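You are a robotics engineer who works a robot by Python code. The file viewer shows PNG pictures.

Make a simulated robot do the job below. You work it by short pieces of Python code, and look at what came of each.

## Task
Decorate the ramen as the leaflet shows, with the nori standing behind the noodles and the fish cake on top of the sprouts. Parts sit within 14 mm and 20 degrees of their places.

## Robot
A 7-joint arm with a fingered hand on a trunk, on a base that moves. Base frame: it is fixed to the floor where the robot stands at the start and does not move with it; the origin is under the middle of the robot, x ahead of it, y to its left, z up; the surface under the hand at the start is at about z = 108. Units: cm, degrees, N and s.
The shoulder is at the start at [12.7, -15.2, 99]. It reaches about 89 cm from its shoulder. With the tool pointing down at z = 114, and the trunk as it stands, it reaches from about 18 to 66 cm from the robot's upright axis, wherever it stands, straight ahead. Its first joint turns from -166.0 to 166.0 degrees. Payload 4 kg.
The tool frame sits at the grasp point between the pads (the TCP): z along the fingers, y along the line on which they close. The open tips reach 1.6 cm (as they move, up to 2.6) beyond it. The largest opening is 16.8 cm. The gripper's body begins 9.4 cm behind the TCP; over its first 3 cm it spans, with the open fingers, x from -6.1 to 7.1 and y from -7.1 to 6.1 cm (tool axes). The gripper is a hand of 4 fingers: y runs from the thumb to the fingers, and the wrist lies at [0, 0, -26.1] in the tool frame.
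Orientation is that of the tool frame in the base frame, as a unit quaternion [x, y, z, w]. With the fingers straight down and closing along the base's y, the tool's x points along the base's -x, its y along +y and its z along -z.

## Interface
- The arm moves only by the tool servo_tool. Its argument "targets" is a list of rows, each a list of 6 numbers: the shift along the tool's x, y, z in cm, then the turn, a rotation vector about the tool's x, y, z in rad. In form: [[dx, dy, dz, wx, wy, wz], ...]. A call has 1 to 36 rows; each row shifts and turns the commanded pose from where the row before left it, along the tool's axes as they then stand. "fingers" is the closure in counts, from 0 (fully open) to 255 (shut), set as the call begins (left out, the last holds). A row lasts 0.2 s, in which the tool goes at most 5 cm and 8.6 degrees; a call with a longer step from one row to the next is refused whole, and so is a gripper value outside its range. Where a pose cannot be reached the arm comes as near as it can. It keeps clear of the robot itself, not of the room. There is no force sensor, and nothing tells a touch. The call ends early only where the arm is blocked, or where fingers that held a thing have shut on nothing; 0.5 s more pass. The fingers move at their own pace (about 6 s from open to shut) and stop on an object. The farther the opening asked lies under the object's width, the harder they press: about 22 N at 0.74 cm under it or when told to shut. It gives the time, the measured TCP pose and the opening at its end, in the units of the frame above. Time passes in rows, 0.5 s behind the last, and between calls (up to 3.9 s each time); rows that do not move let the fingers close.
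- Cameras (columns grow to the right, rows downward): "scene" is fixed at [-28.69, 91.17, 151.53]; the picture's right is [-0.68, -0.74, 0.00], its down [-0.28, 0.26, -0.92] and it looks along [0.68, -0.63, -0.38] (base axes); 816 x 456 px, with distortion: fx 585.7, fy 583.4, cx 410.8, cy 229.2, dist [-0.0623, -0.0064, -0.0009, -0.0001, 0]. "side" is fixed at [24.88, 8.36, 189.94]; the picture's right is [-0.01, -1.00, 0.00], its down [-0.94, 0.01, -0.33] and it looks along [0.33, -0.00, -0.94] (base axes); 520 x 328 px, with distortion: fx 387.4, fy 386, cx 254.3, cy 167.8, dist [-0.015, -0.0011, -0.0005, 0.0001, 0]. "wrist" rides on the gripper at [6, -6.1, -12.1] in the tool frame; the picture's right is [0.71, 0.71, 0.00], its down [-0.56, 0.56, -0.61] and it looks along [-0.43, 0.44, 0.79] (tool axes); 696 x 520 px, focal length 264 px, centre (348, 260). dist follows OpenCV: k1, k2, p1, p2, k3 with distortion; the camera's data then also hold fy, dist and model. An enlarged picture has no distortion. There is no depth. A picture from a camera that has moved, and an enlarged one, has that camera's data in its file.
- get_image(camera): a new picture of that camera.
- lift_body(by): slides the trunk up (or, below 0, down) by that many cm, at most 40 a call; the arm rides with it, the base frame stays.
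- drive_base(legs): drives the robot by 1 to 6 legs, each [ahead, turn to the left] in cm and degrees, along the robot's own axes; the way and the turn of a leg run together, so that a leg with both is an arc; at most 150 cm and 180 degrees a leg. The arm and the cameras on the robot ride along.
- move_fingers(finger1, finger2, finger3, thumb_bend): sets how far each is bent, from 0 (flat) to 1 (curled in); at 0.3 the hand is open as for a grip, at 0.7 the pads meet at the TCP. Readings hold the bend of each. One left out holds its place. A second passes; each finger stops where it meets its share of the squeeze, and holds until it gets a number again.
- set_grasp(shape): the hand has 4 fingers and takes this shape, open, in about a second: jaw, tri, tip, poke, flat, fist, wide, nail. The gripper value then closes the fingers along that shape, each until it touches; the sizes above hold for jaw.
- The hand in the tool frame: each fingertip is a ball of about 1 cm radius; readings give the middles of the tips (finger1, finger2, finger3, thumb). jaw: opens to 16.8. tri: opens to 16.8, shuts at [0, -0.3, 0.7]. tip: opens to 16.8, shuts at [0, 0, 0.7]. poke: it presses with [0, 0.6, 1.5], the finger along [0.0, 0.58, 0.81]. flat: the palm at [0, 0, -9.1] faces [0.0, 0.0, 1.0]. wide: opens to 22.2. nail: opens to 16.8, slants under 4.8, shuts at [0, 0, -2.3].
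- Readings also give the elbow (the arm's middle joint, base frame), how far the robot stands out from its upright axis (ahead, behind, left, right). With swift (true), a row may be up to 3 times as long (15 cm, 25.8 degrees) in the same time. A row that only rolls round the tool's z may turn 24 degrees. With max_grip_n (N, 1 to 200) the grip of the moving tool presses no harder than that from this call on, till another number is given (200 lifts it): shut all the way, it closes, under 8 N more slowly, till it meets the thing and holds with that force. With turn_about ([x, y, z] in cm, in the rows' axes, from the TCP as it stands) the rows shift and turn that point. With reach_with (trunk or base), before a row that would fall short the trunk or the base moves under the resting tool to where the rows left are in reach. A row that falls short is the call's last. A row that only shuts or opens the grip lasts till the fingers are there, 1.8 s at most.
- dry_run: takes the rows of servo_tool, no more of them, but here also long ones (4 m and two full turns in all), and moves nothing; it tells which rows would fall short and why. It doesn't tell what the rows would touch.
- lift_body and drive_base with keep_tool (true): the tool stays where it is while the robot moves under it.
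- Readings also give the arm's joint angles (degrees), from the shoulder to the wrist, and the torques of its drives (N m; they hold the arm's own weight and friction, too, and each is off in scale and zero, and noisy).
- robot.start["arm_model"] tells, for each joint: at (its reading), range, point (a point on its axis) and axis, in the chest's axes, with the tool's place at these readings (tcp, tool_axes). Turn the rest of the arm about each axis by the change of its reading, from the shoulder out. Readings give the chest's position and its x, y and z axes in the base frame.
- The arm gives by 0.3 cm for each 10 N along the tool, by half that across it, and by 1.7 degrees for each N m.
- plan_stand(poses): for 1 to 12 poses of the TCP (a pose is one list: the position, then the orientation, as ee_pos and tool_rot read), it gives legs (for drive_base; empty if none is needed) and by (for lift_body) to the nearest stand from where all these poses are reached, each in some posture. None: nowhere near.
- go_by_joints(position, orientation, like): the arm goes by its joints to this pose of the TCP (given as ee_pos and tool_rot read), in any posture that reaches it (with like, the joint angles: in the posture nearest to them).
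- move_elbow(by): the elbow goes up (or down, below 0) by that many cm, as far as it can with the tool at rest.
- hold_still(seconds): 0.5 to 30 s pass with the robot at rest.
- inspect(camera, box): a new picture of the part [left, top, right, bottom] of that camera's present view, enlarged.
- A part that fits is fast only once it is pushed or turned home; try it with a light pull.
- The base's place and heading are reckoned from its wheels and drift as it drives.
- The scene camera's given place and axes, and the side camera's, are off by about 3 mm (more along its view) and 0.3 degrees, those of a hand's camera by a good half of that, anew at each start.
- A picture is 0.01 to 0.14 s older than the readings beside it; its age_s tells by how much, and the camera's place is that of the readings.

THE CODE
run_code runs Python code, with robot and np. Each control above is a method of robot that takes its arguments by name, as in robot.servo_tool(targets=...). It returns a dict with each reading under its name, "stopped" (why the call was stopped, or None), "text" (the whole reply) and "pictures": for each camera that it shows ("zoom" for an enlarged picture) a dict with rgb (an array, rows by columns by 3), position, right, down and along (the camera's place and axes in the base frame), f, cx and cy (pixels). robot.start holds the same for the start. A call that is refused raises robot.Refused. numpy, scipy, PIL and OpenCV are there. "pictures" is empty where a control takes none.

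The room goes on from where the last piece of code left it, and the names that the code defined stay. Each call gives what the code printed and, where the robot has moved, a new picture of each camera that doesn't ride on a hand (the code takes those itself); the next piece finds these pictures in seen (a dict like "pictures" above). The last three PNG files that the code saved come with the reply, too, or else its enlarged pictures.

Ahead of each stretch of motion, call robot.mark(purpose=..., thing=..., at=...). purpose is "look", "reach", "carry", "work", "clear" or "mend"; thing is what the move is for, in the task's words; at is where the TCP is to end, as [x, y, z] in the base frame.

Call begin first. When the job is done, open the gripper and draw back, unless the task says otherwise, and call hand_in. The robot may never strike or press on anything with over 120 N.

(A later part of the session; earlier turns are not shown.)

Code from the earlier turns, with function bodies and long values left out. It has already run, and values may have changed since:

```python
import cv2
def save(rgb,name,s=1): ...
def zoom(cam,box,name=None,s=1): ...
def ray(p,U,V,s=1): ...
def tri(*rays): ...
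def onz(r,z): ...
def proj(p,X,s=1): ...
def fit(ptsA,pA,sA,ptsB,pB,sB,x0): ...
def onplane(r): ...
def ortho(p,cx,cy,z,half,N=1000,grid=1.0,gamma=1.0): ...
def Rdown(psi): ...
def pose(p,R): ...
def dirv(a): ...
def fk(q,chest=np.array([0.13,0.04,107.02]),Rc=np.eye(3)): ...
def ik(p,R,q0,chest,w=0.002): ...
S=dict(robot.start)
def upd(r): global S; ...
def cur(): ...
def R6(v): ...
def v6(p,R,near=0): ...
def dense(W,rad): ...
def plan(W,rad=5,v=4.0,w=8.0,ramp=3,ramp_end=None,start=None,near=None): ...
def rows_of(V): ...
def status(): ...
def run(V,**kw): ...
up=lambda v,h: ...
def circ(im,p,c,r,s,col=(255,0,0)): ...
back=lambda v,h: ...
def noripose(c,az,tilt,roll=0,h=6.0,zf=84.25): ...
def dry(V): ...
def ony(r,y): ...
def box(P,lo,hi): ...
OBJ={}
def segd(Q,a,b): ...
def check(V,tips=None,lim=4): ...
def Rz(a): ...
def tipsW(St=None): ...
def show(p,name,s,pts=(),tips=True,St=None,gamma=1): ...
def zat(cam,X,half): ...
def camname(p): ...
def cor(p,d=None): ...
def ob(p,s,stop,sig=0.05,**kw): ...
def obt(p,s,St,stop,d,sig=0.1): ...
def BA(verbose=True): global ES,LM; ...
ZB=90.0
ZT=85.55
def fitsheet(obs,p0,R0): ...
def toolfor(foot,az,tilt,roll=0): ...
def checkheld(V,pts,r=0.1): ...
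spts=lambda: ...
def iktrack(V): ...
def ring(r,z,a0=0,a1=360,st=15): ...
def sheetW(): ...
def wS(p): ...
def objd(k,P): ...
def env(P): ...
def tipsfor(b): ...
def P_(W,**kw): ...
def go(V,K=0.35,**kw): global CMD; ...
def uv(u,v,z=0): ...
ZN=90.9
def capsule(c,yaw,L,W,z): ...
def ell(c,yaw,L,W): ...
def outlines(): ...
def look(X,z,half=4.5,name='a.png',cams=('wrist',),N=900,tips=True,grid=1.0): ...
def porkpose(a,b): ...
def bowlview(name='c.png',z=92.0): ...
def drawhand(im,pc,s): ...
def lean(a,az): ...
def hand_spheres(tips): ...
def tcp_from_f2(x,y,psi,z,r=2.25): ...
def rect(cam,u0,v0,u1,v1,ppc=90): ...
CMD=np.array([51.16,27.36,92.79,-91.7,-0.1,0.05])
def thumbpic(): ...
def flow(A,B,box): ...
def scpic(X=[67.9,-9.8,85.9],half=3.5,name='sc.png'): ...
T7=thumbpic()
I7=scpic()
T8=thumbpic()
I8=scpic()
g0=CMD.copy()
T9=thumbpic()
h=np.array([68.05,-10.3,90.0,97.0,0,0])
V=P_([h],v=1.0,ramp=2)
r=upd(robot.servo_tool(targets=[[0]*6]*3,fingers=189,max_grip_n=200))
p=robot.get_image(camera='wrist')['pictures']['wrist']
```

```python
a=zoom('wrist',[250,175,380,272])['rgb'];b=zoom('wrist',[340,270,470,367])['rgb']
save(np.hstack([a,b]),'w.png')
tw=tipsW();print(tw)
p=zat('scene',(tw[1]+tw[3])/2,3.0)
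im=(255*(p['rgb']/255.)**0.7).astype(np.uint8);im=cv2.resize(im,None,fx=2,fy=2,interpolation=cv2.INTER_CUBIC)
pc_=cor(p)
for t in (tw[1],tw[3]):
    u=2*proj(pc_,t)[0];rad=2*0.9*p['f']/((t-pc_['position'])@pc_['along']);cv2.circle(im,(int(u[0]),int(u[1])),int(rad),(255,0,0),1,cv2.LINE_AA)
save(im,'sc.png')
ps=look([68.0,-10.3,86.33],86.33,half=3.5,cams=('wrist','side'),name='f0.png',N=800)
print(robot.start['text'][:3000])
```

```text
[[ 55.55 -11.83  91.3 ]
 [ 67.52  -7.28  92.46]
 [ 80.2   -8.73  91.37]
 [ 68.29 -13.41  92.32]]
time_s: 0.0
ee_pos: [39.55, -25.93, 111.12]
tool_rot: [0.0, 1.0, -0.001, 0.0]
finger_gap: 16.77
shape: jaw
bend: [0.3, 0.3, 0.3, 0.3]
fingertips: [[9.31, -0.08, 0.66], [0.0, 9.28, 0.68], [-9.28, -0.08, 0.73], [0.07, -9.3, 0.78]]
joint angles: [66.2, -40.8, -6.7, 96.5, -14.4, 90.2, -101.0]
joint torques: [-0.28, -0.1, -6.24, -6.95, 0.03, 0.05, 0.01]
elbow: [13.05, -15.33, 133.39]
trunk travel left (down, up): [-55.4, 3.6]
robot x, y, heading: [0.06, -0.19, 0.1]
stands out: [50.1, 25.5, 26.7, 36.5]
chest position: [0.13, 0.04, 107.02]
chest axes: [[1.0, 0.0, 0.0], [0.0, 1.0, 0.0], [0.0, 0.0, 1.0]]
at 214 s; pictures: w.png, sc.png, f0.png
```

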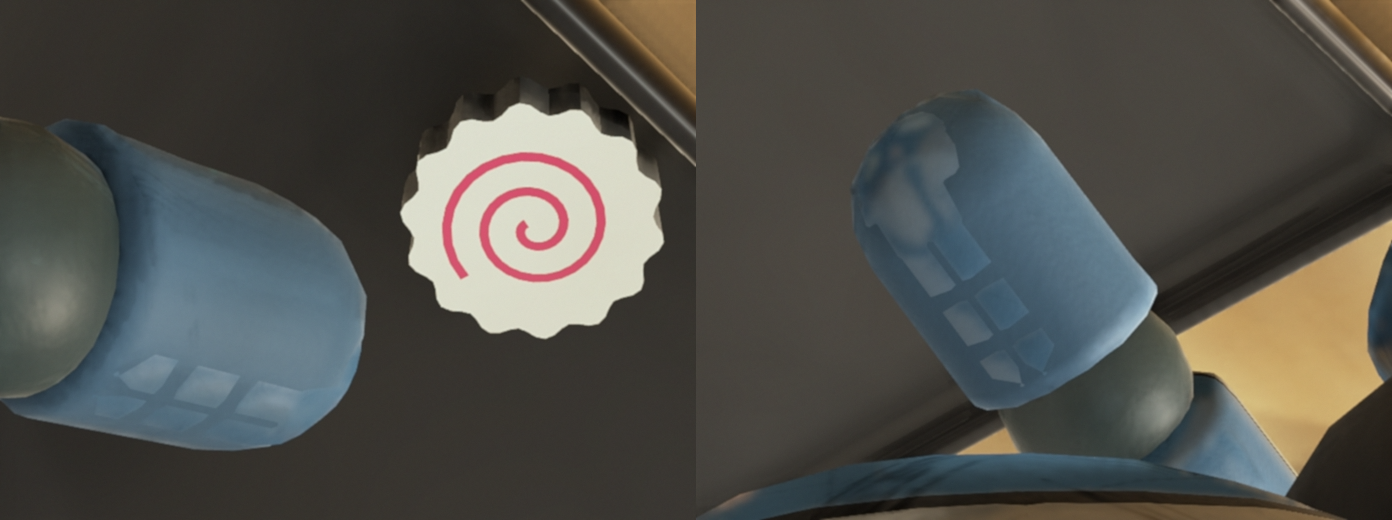

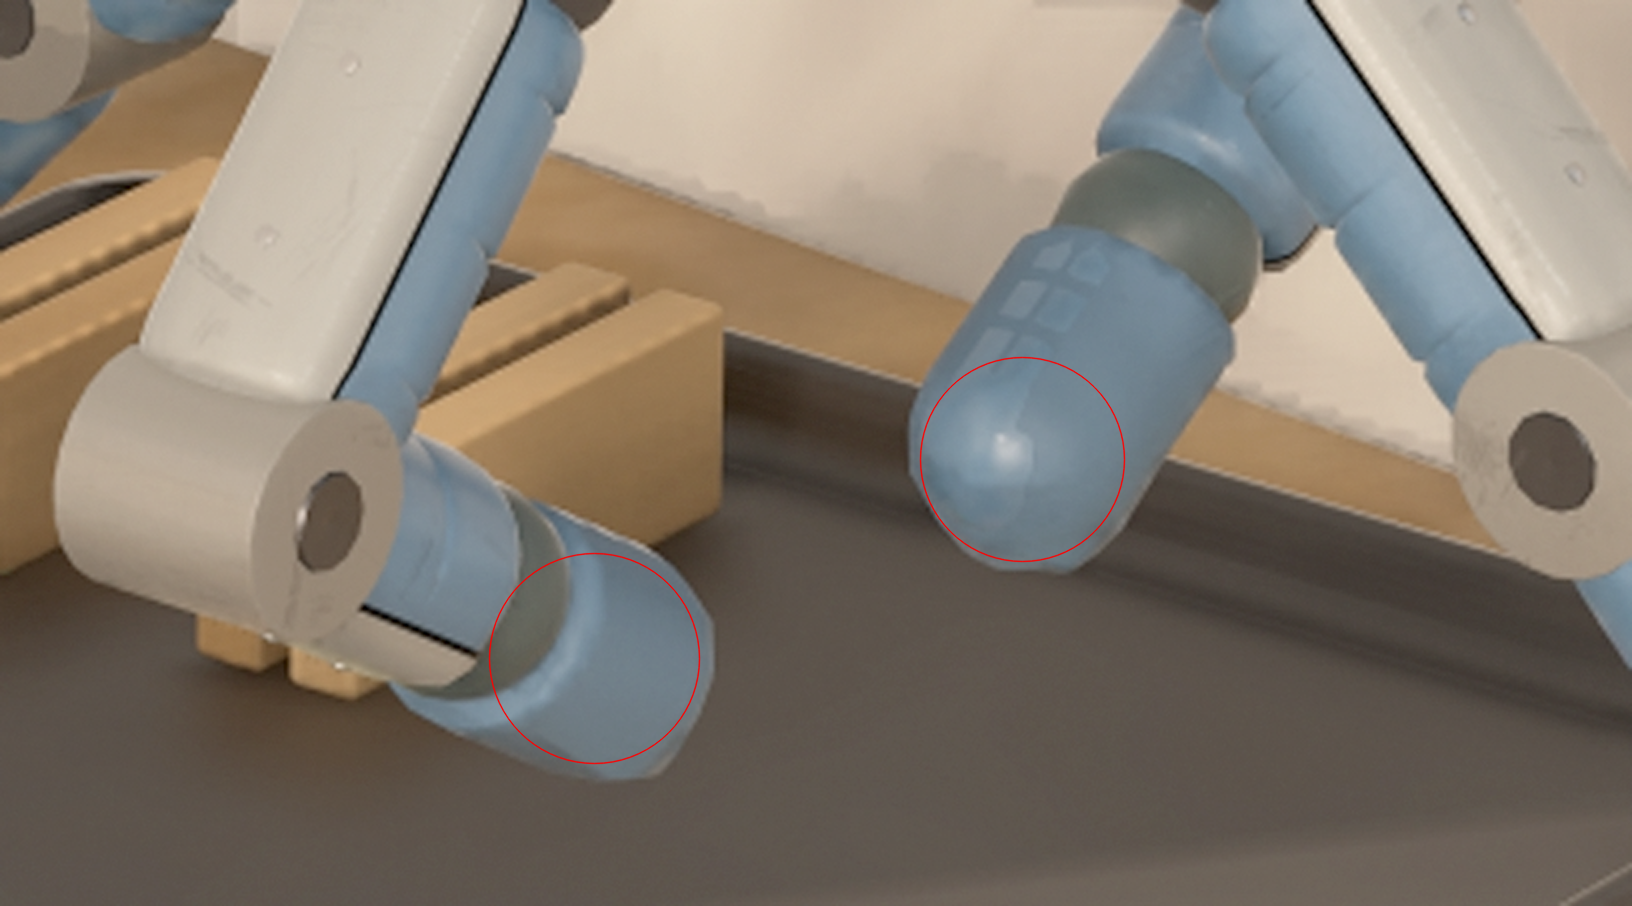

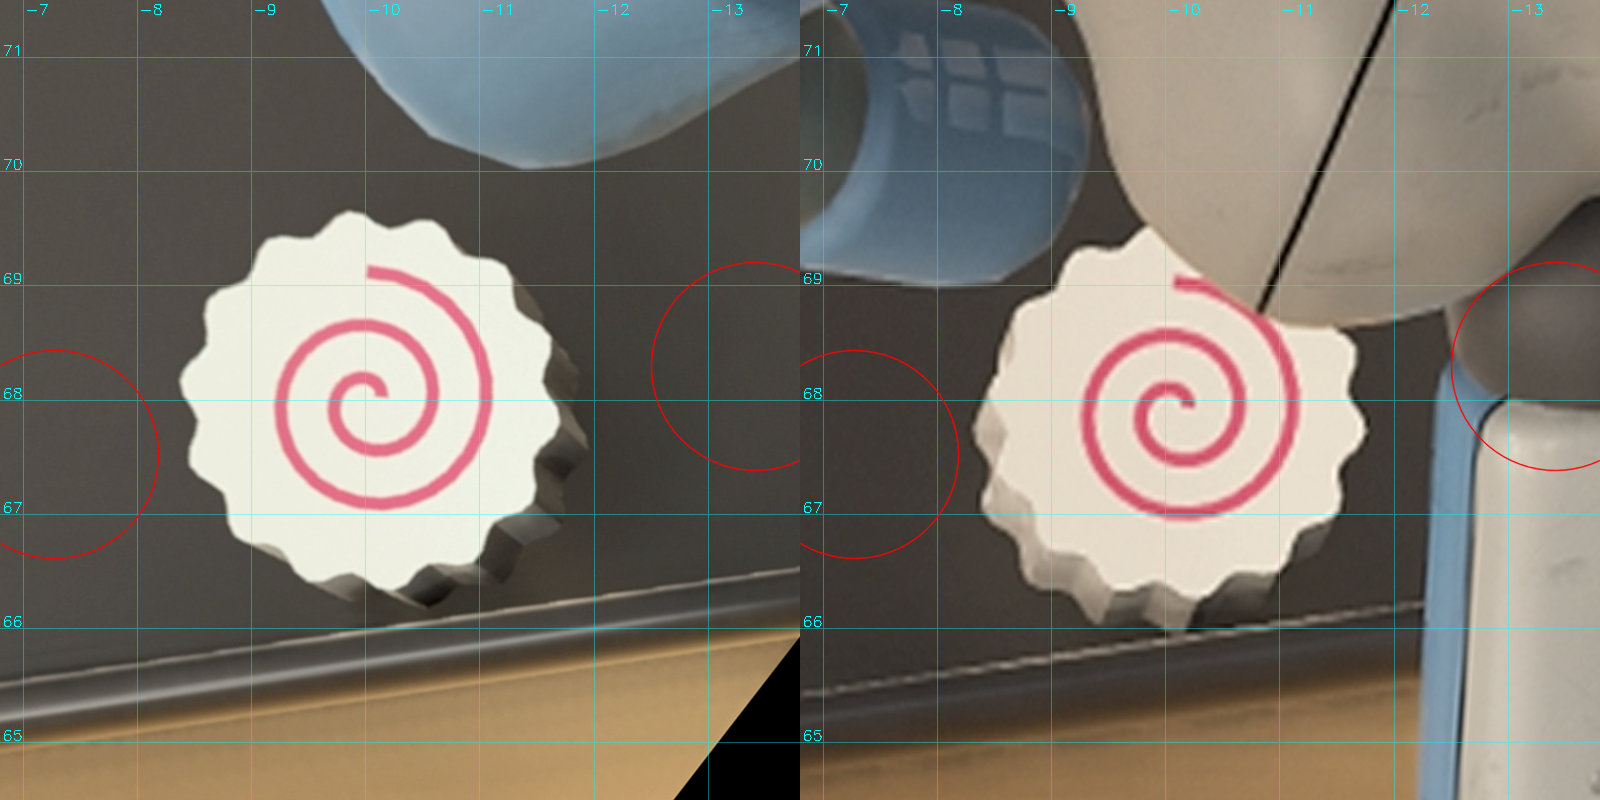

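```python
import linecache,re
for nme in ('S1','S2','S3','S6','St'):
    s_=globals()[nme]
    if isinstance(s_,dict): print(nme,{k:s_.get(k) for k in ('time_s','shape','finger_gap','bend','fingertips')})
print(ZT,ZB,ZN)
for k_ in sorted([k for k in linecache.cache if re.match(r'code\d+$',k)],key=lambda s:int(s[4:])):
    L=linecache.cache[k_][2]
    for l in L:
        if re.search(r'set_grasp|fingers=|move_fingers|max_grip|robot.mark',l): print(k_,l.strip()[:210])
```

```text
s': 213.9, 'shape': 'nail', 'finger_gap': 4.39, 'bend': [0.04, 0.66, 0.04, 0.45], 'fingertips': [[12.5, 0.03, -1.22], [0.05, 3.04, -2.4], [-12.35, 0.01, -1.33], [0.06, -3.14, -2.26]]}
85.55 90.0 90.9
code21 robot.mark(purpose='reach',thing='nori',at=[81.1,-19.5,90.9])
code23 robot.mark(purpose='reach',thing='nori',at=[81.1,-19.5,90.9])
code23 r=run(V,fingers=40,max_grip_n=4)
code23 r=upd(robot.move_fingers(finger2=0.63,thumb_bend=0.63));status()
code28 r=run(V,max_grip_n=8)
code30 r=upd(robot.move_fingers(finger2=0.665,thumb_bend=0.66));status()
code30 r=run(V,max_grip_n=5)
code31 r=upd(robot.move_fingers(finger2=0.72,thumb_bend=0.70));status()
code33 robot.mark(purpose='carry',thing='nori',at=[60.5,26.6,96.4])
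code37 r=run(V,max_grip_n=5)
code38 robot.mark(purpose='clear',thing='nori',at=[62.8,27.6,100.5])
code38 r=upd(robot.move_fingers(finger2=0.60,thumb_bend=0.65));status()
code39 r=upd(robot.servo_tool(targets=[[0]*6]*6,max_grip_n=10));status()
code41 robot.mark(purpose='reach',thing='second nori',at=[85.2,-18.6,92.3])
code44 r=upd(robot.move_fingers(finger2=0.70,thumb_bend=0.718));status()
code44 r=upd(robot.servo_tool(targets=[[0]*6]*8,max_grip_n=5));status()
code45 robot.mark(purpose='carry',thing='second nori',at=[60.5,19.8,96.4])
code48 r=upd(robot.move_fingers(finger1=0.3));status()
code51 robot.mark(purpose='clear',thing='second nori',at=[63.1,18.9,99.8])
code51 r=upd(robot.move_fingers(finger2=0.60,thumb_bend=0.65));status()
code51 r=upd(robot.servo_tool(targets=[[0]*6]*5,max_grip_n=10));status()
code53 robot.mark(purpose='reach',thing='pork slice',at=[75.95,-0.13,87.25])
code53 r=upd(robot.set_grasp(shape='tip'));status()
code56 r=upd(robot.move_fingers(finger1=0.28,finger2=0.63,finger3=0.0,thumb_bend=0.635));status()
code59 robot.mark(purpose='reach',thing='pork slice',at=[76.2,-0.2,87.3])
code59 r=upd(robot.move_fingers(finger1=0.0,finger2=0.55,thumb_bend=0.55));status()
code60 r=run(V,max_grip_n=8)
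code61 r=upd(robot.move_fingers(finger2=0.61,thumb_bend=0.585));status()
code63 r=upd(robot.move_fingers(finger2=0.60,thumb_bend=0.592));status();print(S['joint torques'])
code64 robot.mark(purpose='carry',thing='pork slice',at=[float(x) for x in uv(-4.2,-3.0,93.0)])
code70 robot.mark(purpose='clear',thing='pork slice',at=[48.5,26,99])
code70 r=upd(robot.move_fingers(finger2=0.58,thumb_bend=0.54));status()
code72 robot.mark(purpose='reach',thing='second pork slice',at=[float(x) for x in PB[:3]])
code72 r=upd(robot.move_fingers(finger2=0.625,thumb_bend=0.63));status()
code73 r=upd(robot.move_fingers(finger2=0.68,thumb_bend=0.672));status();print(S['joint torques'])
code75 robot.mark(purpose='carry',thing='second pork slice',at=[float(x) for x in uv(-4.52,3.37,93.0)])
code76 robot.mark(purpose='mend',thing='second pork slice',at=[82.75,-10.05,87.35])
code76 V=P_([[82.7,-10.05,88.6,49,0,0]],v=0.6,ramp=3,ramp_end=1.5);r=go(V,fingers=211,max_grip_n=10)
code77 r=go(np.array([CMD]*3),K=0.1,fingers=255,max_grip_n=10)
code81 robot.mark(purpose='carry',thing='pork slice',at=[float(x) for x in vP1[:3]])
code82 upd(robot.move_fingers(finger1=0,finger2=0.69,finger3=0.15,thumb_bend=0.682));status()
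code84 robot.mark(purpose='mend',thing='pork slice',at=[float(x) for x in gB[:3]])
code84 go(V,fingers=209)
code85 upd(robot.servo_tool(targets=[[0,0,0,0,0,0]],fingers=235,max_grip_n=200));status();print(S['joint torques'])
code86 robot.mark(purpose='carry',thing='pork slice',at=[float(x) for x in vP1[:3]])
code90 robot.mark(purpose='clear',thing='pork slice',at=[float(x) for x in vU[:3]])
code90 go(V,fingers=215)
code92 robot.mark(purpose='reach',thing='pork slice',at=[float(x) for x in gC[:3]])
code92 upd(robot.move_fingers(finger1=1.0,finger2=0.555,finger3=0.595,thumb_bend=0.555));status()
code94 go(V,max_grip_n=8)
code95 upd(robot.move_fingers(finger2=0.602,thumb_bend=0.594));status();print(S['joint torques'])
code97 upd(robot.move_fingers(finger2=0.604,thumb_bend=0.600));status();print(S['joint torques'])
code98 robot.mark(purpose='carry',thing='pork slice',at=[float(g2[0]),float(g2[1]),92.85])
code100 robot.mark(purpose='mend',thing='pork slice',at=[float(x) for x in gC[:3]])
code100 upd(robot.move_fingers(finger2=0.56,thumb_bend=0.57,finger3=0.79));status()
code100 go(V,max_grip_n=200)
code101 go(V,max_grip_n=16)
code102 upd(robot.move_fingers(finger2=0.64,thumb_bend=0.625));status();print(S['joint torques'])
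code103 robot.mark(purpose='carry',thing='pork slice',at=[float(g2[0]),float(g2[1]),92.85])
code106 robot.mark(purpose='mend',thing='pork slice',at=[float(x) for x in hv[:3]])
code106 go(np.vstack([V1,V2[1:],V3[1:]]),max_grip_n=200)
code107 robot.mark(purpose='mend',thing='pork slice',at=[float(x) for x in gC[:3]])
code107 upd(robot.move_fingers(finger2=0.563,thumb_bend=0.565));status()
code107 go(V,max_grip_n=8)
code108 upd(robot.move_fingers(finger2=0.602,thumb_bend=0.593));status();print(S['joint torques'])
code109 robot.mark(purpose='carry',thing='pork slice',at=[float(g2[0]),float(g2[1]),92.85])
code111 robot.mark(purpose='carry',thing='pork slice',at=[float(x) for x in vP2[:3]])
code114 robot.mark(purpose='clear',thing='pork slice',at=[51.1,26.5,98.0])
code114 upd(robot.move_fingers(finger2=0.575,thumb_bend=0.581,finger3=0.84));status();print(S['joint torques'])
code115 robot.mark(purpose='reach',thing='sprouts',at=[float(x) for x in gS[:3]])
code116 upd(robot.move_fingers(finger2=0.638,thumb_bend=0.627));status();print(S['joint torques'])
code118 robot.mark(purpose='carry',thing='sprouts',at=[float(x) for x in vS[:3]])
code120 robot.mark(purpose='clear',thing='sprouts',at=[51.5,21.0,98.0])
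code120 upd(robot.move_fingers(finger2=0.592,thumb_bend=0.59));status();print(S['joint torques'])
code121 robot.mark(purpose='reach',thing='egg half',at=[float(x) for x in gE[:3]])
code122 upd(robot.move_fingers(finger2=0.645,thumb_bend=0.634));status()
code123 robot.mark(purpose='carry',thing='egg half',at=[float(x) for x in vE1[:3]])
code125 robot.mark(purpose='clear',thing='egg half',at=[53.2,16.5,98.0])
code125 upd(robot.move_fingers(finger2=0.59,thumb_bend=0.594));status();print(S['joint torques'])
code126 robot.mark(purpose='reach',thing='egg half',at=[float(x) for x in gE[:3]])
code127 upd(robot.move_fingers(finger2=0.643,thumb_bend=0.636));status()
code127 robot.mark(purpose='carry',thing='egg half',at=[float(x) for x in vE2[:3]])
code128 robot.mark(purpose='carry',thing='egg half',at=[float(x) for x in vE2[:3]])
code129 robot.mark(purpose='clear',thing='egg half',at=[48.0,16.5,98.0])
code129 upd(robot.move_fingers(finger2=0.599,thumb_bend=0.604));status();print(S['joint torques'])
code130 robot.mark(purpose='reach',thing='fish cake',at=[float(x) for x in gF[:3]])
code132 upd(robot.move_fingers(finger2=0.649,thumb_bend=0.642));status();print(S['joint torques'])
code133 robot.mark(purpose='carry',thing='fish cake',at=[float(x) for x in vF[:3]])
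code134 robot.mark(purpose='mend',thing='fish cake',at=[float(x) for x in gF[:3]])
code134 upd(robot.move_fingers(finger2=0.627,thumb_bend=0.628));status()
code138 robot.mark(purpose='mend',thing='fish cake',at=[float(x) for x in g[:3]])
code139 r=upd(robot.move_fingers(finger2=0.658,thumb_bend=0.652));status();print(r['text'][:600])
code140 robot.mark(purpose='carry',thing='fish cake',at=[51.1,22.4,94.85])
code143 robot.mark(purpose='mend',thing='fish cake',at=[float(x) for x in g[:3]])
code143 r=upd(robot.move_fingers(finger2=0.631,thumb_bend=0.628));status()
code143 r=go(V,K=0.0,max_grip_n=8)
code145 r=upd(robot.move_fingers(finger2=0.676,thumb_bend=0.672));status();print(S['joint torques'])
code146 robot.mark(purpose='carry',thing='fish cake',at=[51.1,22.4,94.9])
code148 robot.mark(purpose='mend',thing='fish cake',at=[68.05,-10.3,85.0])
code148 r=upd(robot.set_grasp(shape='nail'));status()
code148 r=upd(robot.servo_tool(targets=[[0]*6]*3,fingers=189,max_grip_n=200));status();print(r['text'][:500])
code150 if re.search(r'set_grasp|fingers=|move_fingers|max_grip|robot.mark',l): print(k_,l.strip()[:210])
at 214 s; pictures: none, as the robot has not moved
```

```python
OBJ['fish']=(np.array([68.0,-10.04,85.95]),np.eye(3),[1.5,1.5,0.38])
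def tipT(r,z,a=2.35): return [[r,0,z],[0,a,0.72],[-r,0,z],[0,-a,0.72]]
for psi in (46,50,54,58):
    for r_,z_ in ((9.8,0.45),(10.8,-0.05),(12.4,-1.25)):
        print(psi,r_,end=' ');check(np.array([51.1,22.4,95.0,psi,0,0]),tips=tipT(r_,z_),lim=1.5)
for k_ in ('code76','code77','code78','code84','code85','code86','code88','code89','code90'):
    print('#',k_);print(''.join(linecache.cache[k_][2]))
bowlview('b.png',93.15)
```

```text
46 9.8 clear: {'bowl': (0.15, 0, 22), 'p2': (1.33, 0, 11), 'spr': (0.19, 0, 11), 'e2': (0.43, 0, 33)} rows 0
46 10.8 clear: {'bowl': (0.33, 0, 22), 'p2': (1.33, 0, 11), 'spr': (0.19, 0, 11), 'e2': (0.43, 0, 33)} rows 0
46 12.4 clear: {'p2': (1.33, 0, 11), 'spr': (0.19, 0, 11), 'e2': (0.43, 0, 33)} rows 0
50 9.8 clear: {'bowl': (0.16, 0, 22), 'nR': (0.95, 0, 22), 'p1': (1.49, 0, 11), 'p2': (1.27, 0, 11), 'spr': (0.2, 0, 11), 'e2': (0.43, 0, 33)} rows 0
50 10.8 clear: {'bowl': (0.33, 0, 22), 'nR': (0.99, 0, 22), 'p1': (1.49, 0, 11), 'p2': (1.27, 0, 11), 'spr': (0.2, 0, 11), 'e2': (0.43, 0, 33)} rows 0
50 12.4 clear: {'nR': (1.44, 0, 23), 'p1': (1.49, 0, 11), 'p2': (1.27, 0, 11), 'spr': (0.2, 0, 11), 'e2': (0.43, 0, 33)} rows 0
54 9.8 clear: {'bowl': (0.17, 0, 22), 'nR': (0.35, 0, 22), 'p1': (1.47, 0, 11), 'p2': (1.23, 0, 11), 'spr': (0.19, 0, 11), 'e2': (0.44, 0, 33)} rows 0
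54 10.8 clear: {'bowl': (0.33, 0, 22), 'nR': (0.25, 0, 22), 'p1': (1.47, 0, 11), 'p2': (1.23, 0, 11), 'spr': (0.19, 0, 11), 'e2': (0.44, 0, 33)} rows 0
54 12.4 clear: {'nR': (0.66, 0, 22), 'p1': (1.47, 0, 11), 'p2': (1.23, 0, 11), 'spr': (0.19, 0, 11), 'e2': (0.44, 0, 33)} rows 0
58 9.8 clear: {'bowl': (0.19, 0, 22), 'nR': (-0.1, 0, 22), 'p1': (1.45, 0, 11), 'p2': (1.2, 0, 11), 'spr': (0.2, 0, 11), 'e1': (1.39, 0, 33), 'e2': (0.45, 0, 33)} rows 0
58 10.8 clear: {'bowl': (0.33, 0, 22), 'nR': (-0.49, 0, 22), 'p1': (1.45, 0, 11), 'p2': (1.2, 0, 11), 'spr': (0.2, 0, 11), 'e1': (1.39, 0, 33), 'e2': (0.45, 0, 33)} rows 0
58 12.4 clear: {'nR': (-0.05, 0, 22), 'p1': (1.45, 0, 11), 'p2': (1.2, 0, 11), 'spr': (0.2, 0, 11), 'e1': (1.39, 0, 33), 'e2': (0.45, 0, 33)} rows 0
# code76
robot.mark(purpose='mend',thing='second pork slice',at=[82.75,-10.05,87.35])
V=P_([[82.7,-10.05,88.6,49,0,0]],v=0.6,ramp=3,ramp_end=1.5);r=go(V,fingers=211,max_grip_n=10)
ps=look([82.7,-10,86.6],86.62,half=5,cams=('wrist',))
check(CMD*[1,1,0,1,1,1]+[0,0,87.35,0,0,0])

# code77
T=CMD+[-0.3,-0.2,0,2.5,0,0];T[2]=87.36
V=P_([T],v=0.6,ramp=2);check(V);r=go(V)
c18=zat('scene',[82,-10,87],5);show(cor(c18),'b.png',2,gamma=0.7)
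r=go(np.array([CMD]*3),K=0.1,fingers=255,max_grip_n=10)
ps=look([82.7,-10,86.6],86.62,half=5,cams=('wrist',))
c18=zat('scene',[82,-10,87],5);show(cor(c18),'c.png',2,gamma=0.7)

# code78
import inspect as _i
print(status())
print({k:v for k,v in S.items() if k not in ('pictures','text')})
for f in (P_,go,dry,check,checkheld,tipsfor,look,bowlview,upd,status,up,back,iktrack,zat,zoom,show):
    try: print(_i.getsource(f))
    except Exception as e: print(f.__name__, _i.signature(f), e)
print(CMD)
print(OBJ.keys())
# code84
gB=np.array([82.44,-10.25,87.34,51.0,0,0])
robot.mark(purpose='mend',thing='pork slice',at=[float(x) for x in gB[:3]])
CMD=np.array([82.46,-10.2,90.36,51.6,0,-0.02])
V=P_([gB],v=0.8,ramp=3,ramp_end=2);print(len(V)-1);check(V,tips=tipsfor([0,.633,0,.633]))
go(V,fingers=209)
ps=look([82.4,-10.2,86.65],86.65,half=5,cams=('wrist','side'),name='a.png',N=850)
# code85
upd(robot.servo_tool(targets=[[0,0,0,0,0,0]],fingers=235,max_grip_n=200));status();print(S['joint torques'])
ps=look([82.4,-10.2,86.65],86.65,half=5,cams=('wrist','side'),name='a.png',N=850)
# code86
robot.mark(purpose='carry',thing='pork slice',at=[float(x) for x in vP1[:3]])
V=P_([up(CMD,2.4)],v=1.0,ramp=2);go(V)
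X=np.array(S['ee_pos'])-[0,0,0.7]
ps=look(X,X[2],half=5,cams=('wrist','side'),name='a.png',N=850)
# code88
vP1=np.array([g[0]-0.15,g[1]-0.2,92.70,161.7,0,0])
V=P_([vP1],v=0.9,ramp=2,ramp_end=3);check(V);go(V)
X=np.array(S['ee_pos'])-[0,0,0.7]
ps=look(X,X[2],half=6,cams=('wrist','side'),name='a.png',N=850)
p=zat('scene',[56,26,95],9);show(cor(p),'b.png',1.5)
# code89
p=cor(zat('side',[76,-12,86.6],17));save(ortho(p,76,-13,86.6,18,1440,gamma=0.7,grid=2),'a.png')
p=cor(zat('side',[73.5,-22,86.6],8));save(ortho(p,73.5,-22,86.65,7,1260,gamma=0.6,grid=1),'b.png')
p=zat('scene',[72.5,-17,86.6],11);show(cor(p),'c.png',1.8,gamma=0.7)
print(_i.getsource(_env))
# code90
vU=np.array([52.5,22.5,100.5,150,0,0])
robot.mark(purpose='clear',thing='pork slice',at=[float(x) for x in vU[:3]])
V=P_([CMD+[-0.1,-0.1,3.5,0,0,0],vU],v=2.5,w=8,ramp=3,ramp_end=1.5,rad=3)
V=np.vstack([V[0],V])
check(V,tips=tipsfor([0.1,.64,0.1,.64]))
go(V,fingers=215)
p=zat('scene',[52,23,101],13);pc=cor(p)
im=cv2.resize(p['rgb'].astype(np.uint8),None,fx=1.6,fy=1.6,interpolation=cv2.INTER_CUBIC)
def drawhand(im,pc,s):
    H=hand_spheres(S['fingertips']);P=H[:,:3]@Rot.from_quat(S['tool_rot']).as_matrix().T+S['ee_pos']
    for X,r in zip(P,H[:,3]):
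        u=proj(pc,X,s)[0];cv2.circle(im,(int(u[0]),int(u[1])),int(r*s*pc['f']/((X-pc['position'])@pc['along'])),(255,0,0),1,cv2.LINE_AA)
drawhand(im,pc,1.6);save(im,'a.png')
at 214 s; pictures: b.png
```

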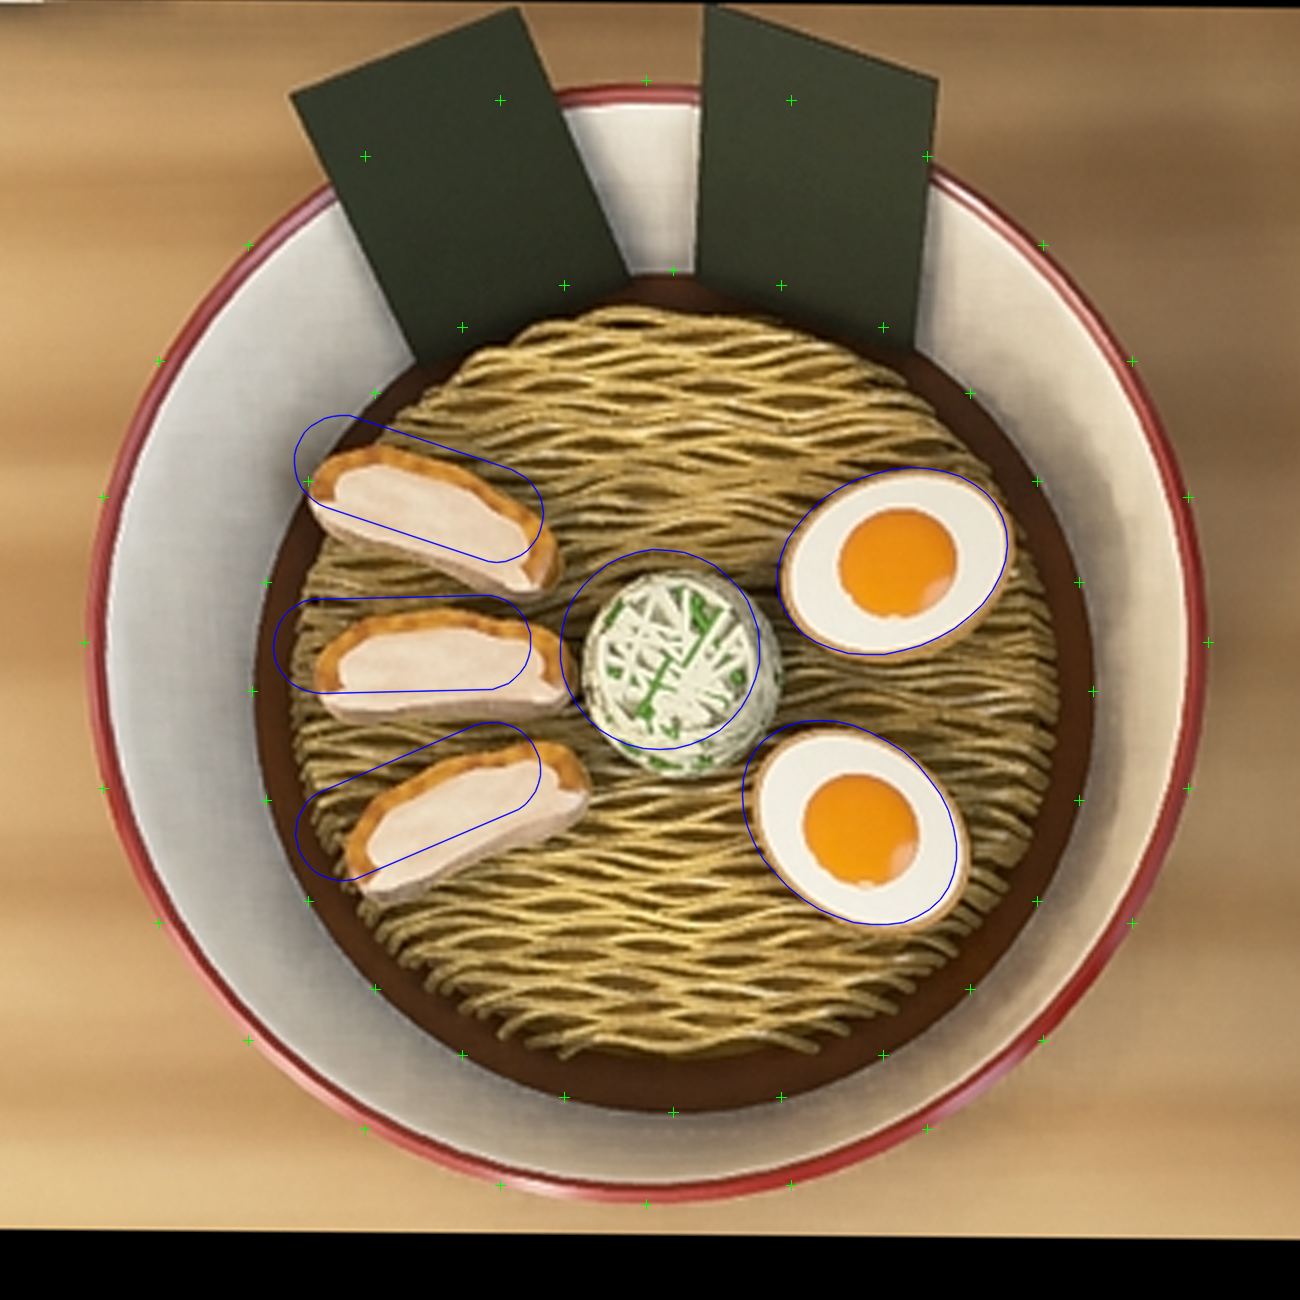

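```python
gF=np.array([68.02,-10.04,87.15,80.5,0,0])
robot.mark(purpose='mend',thing='fish cake',at=[float(x) for x in gF[:3]])
r=upd(robot.set_grasp(shape='tip'));status()
V=P_([up(gF,1.3)],v=0.3,w=2.2,ramp=3);print(len(V)-1);check(V,tips=tipT(12.4,-1.25,2.6));check(V,tips=tipT(9.8,0.45,9.3))
r=go(V,K=0.0,fingers=204,max_grip_n=200)
ps=look([68.0,-10.04,86.33],86.33,half=4,cams=('wrist','side'),name='f0.png',N=800)
I11=scpic([67.9,-9.8,86.2])
```

```text
t 214.8 pose [ 67.95 -10.29  90.05  97.22   0.11   0.01] gap 16.54 tip bend [0.04, 0.32, 0.04, 0.3] stopped None
  q [55.9, -60.4, 34.0, 91.0, 0.0, 55.0, -92.7] tips [[12.5, 0.03, -1.22], [0.05, 8.92, 0.76], [-12.35, 0.01, -1.33], [-0.03, -9.26, 0.72]] chest [9.7, 0.1, 109.84] base [9.8, 0.2, -0.2]
11
clear: {'table': (1.21, 11, 11), 'holdN': (3.69, 11, 22), 'fish': (0.81, 11, 33)} rows 11
clear: {'table': (1.21, 11, 11)} rows 11
t 217.6 pose [68.03 -9.89 88.47 80.6   0.01  0.11] gap 3.21 tip bend [0.05, 0.62, 0.04, 0.62] stopped None
  q [56.9, -62.2, 36.4, 90.7, 0.4, 52.9, -75.5] tips [[12.47, -0.02, -1.14], [0.01, 2.56, 0.74], [-12.35, 0.01, -1.33], [-0.06, -2.54, 0.75]] chest [9.61, -0.02, 109.91] base [9.8, 0.2, -0.2]
  resid [0.01 0.15 0.02 0.1  0.01 0.11] torques [-0.62, 0.33, -13.59, -6.46, 0.09, 0.2, -0.02]
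at 218 s; pictures: scene, side, f0.png, sc.png
```

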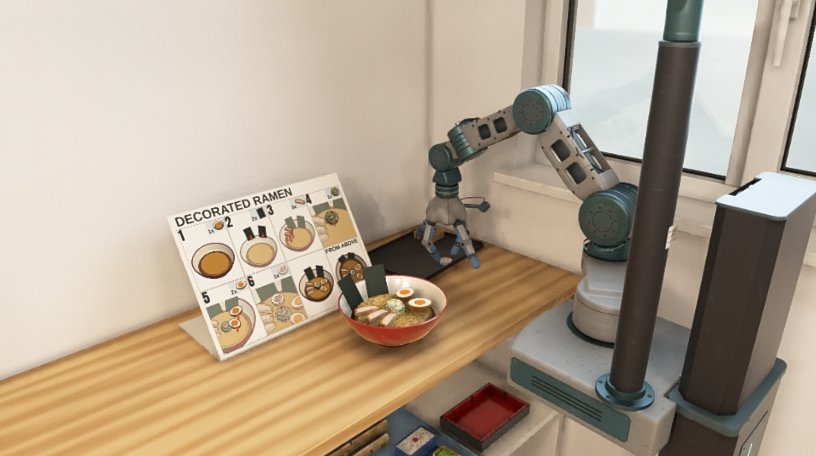

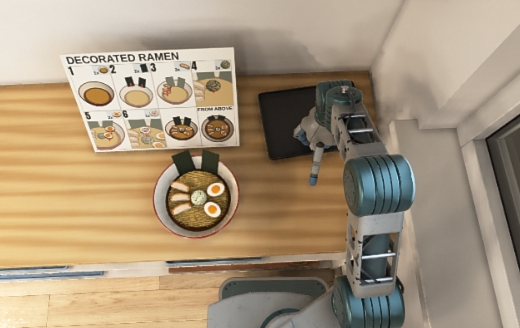

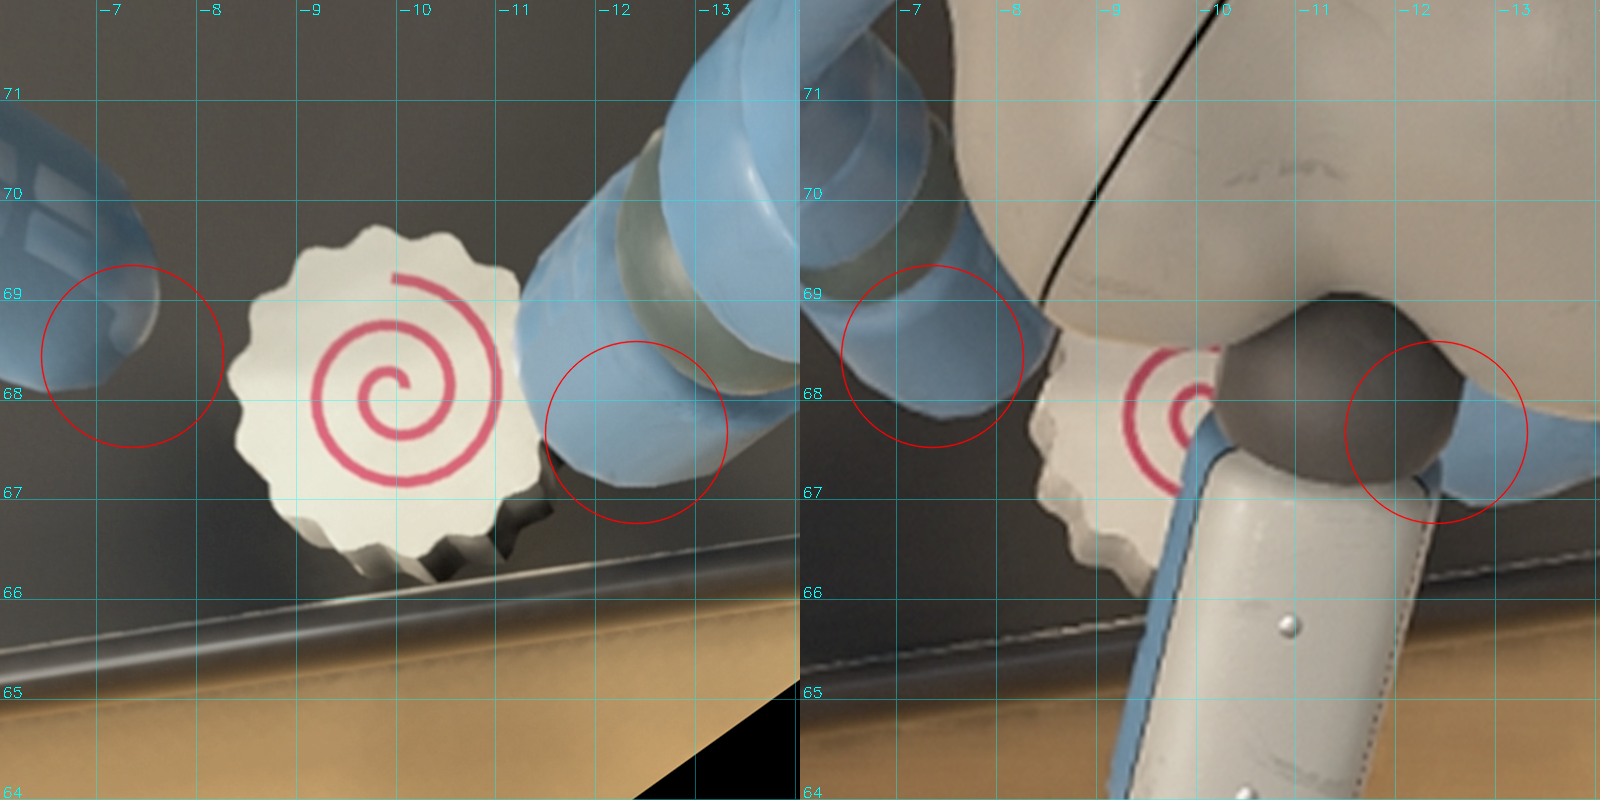

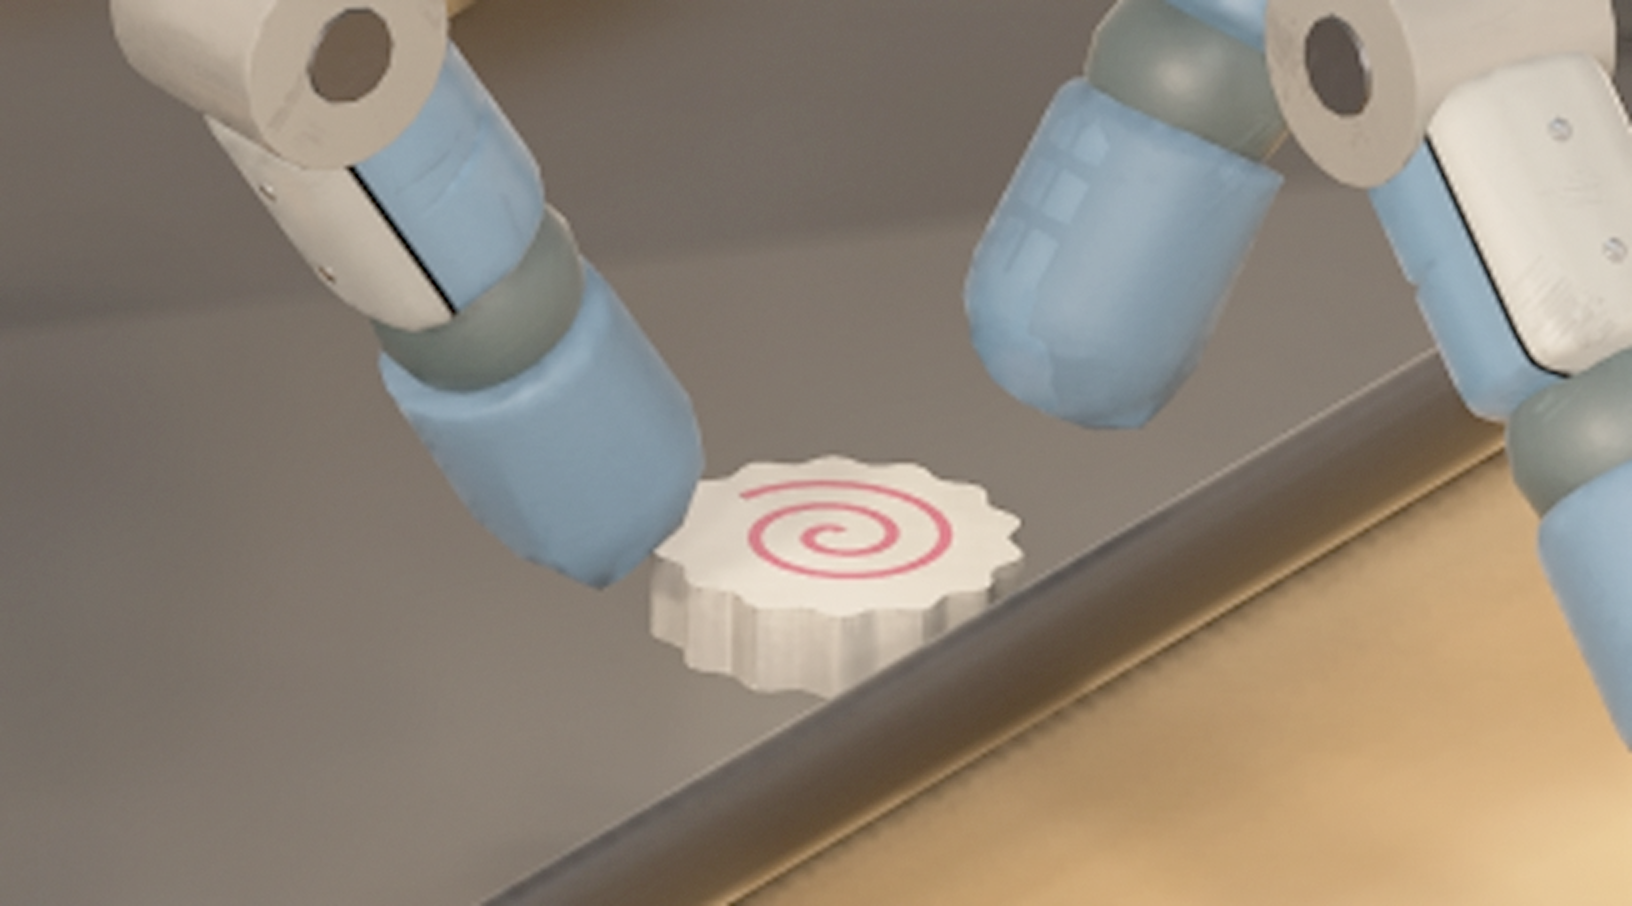

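```python
gF=np.array([68.075,-10.125,87.13,80.5,0,0])
V=np.array([CMD,up(gF,0.95),up(gF,0.45),up(gF,0.12),gF,gF])
r=go(V,K=0.0)
def wpic(): return zoom('wrist',[265,165,445,300])['rgb'].astype(np.uint8)
XS=[68.0,-10.0,86.4]
J0=scpic(XS);W0=wpic()
ps=look([68.0,-10.04,86.33],86.33,half=4,cams=('wrist',),name='f0.png',N=800)
```

```text
t 218.8 pose [ 68.01 -10.02  87.24  80.6   -0.1    0.12] gap 3.21 tip bend [0.05, 0.62, 0.04, 0.62] stopped None
  q [56.8, -62.0, 37.9, 91.1, 0.3, 51.1, -75.5] tips [[12.47, -0.02, -1.14], [0.01, 2.56, 0.74], [-12.35, 0.01, -1.33], [-0.06, -2.54, 0.75]] chest [9.61, -0.02, 109.91] base [9.8, 0.2, -0.2]
  resid [-0.06  0.11  0.11  0.1  -0.1   0.12] torques [0.0, -0.14, -13.29, -5.31, -0.01, 0.27, 0.0]
at 219 s; pictures: scene, side, sc.png, f0.png
```

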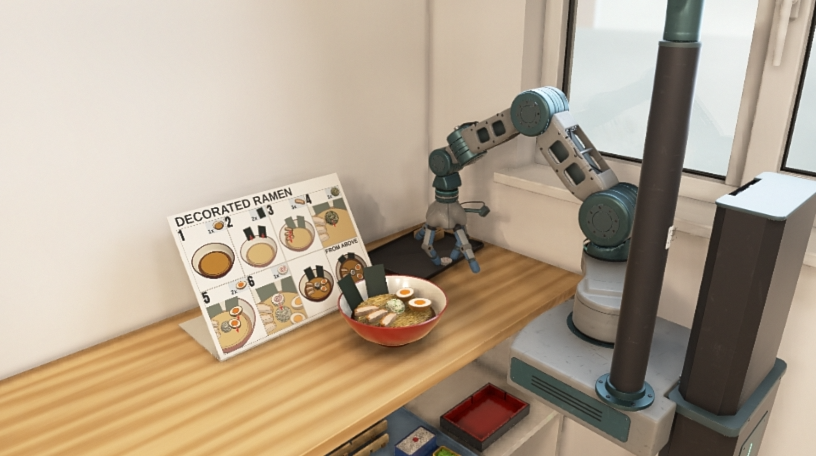

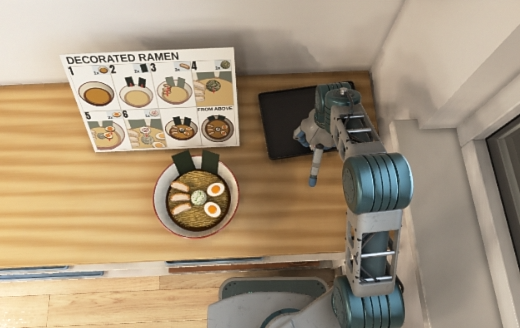

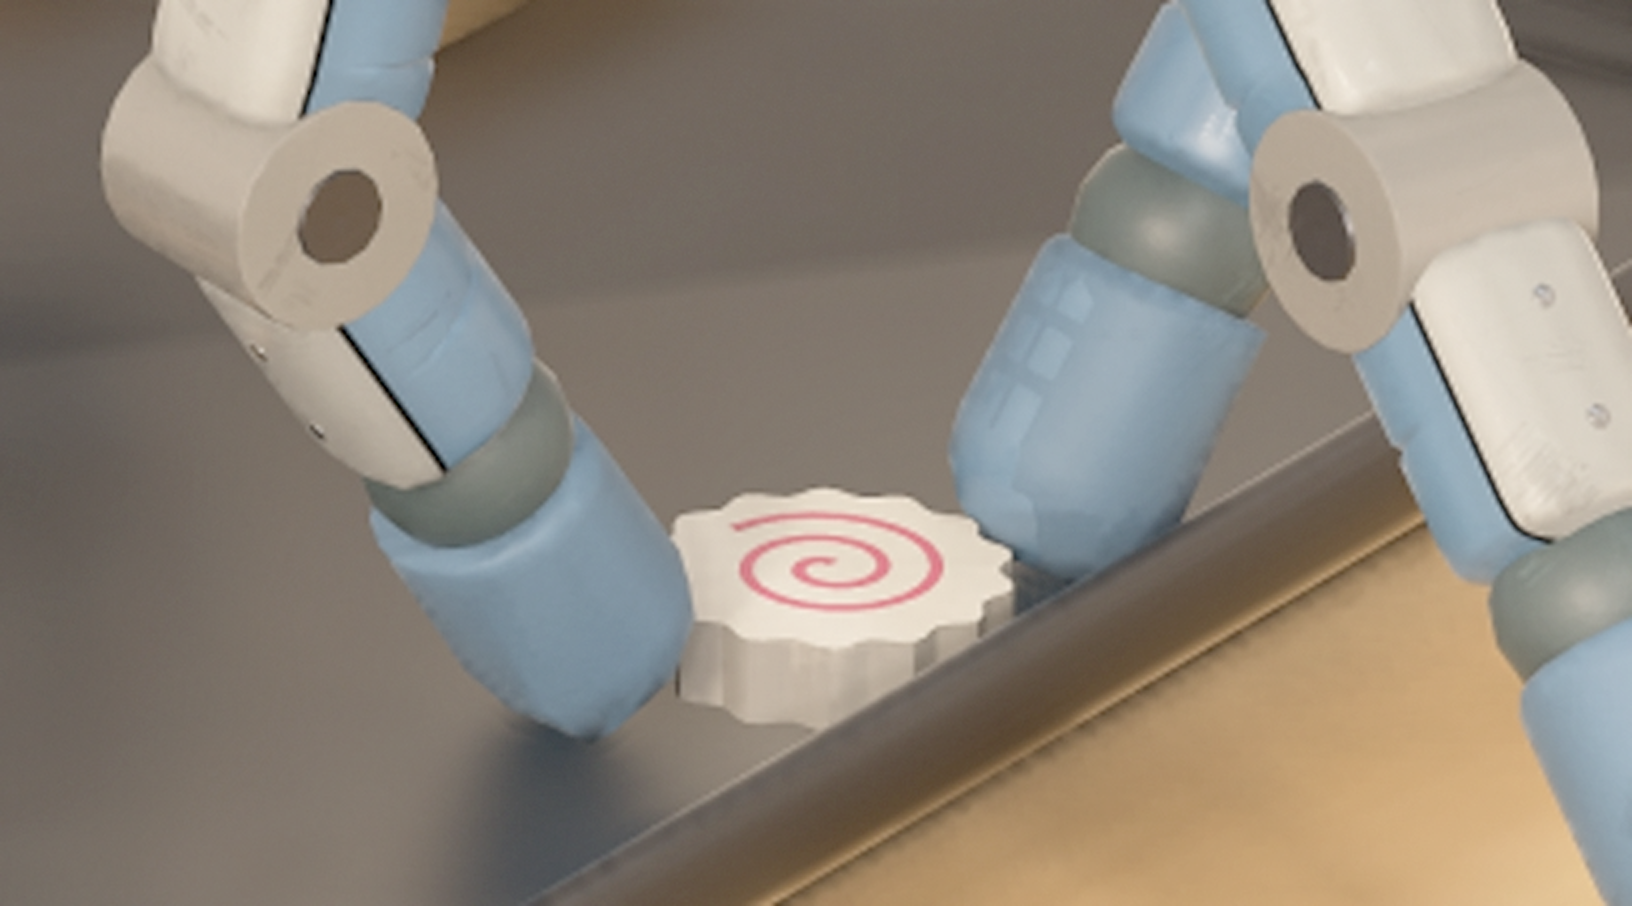

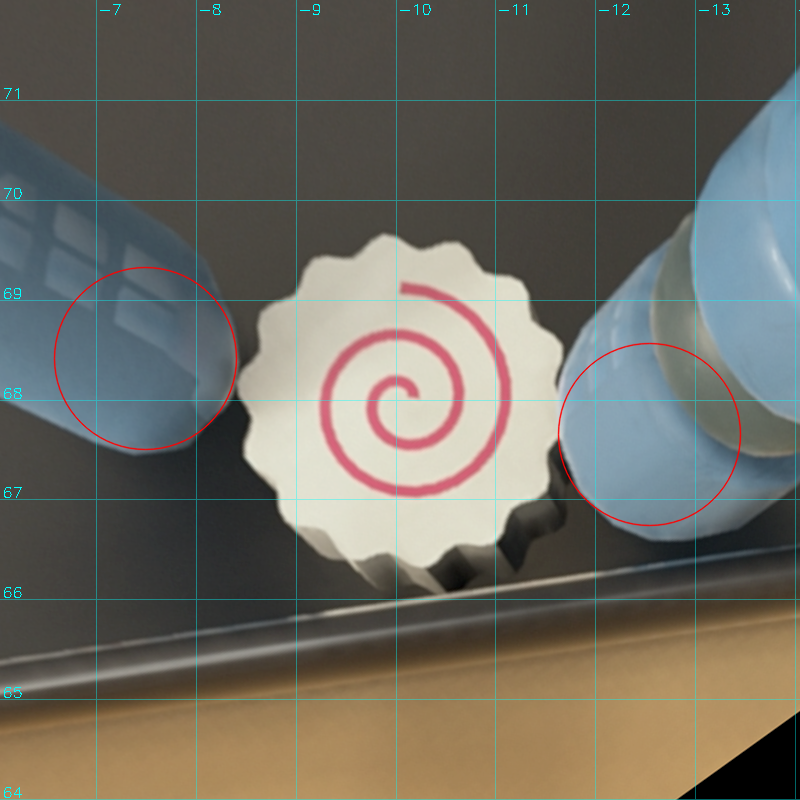

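```python
r=upd(robot.servo_tool(targets=[[0]*6],fingers=255,max_grip_n=9));status();print(S['joint torques'])
J1=scpic(XS);W1=wpic()
save(np.hstack([W0,W1]),'w.png')
ps=look([68.0,-10.04,86.33],86.33,half=4,cams=('wrist',),name='f0.png',N=800)
```

```text
t 220.0 pose [ 67.99 -10.02  87.21  80.6    0.01   0.11] gap 2.76 tip bend [0.12, 0.64, 0.12, 0.63] stopped None
  q [56.8, -62.0, 37.9, 91.1, 0.3, 51.1, -75.5] tips [[11.59, 0.01, -0.58], [0.07, 2.32, 0.6], [-11.65, -0.08, -0.6], [-0.04, -2.18, 0.65]] chest [9.61, -0.02, 109.9] base [9.8, 0.2, -0.2]
[-0.08, -0.13, -13.64, -5.64, 0.11, 0.1, -0.01]
at 220 s; pictures: scene, side, sc.png, w.png, f0.png
```

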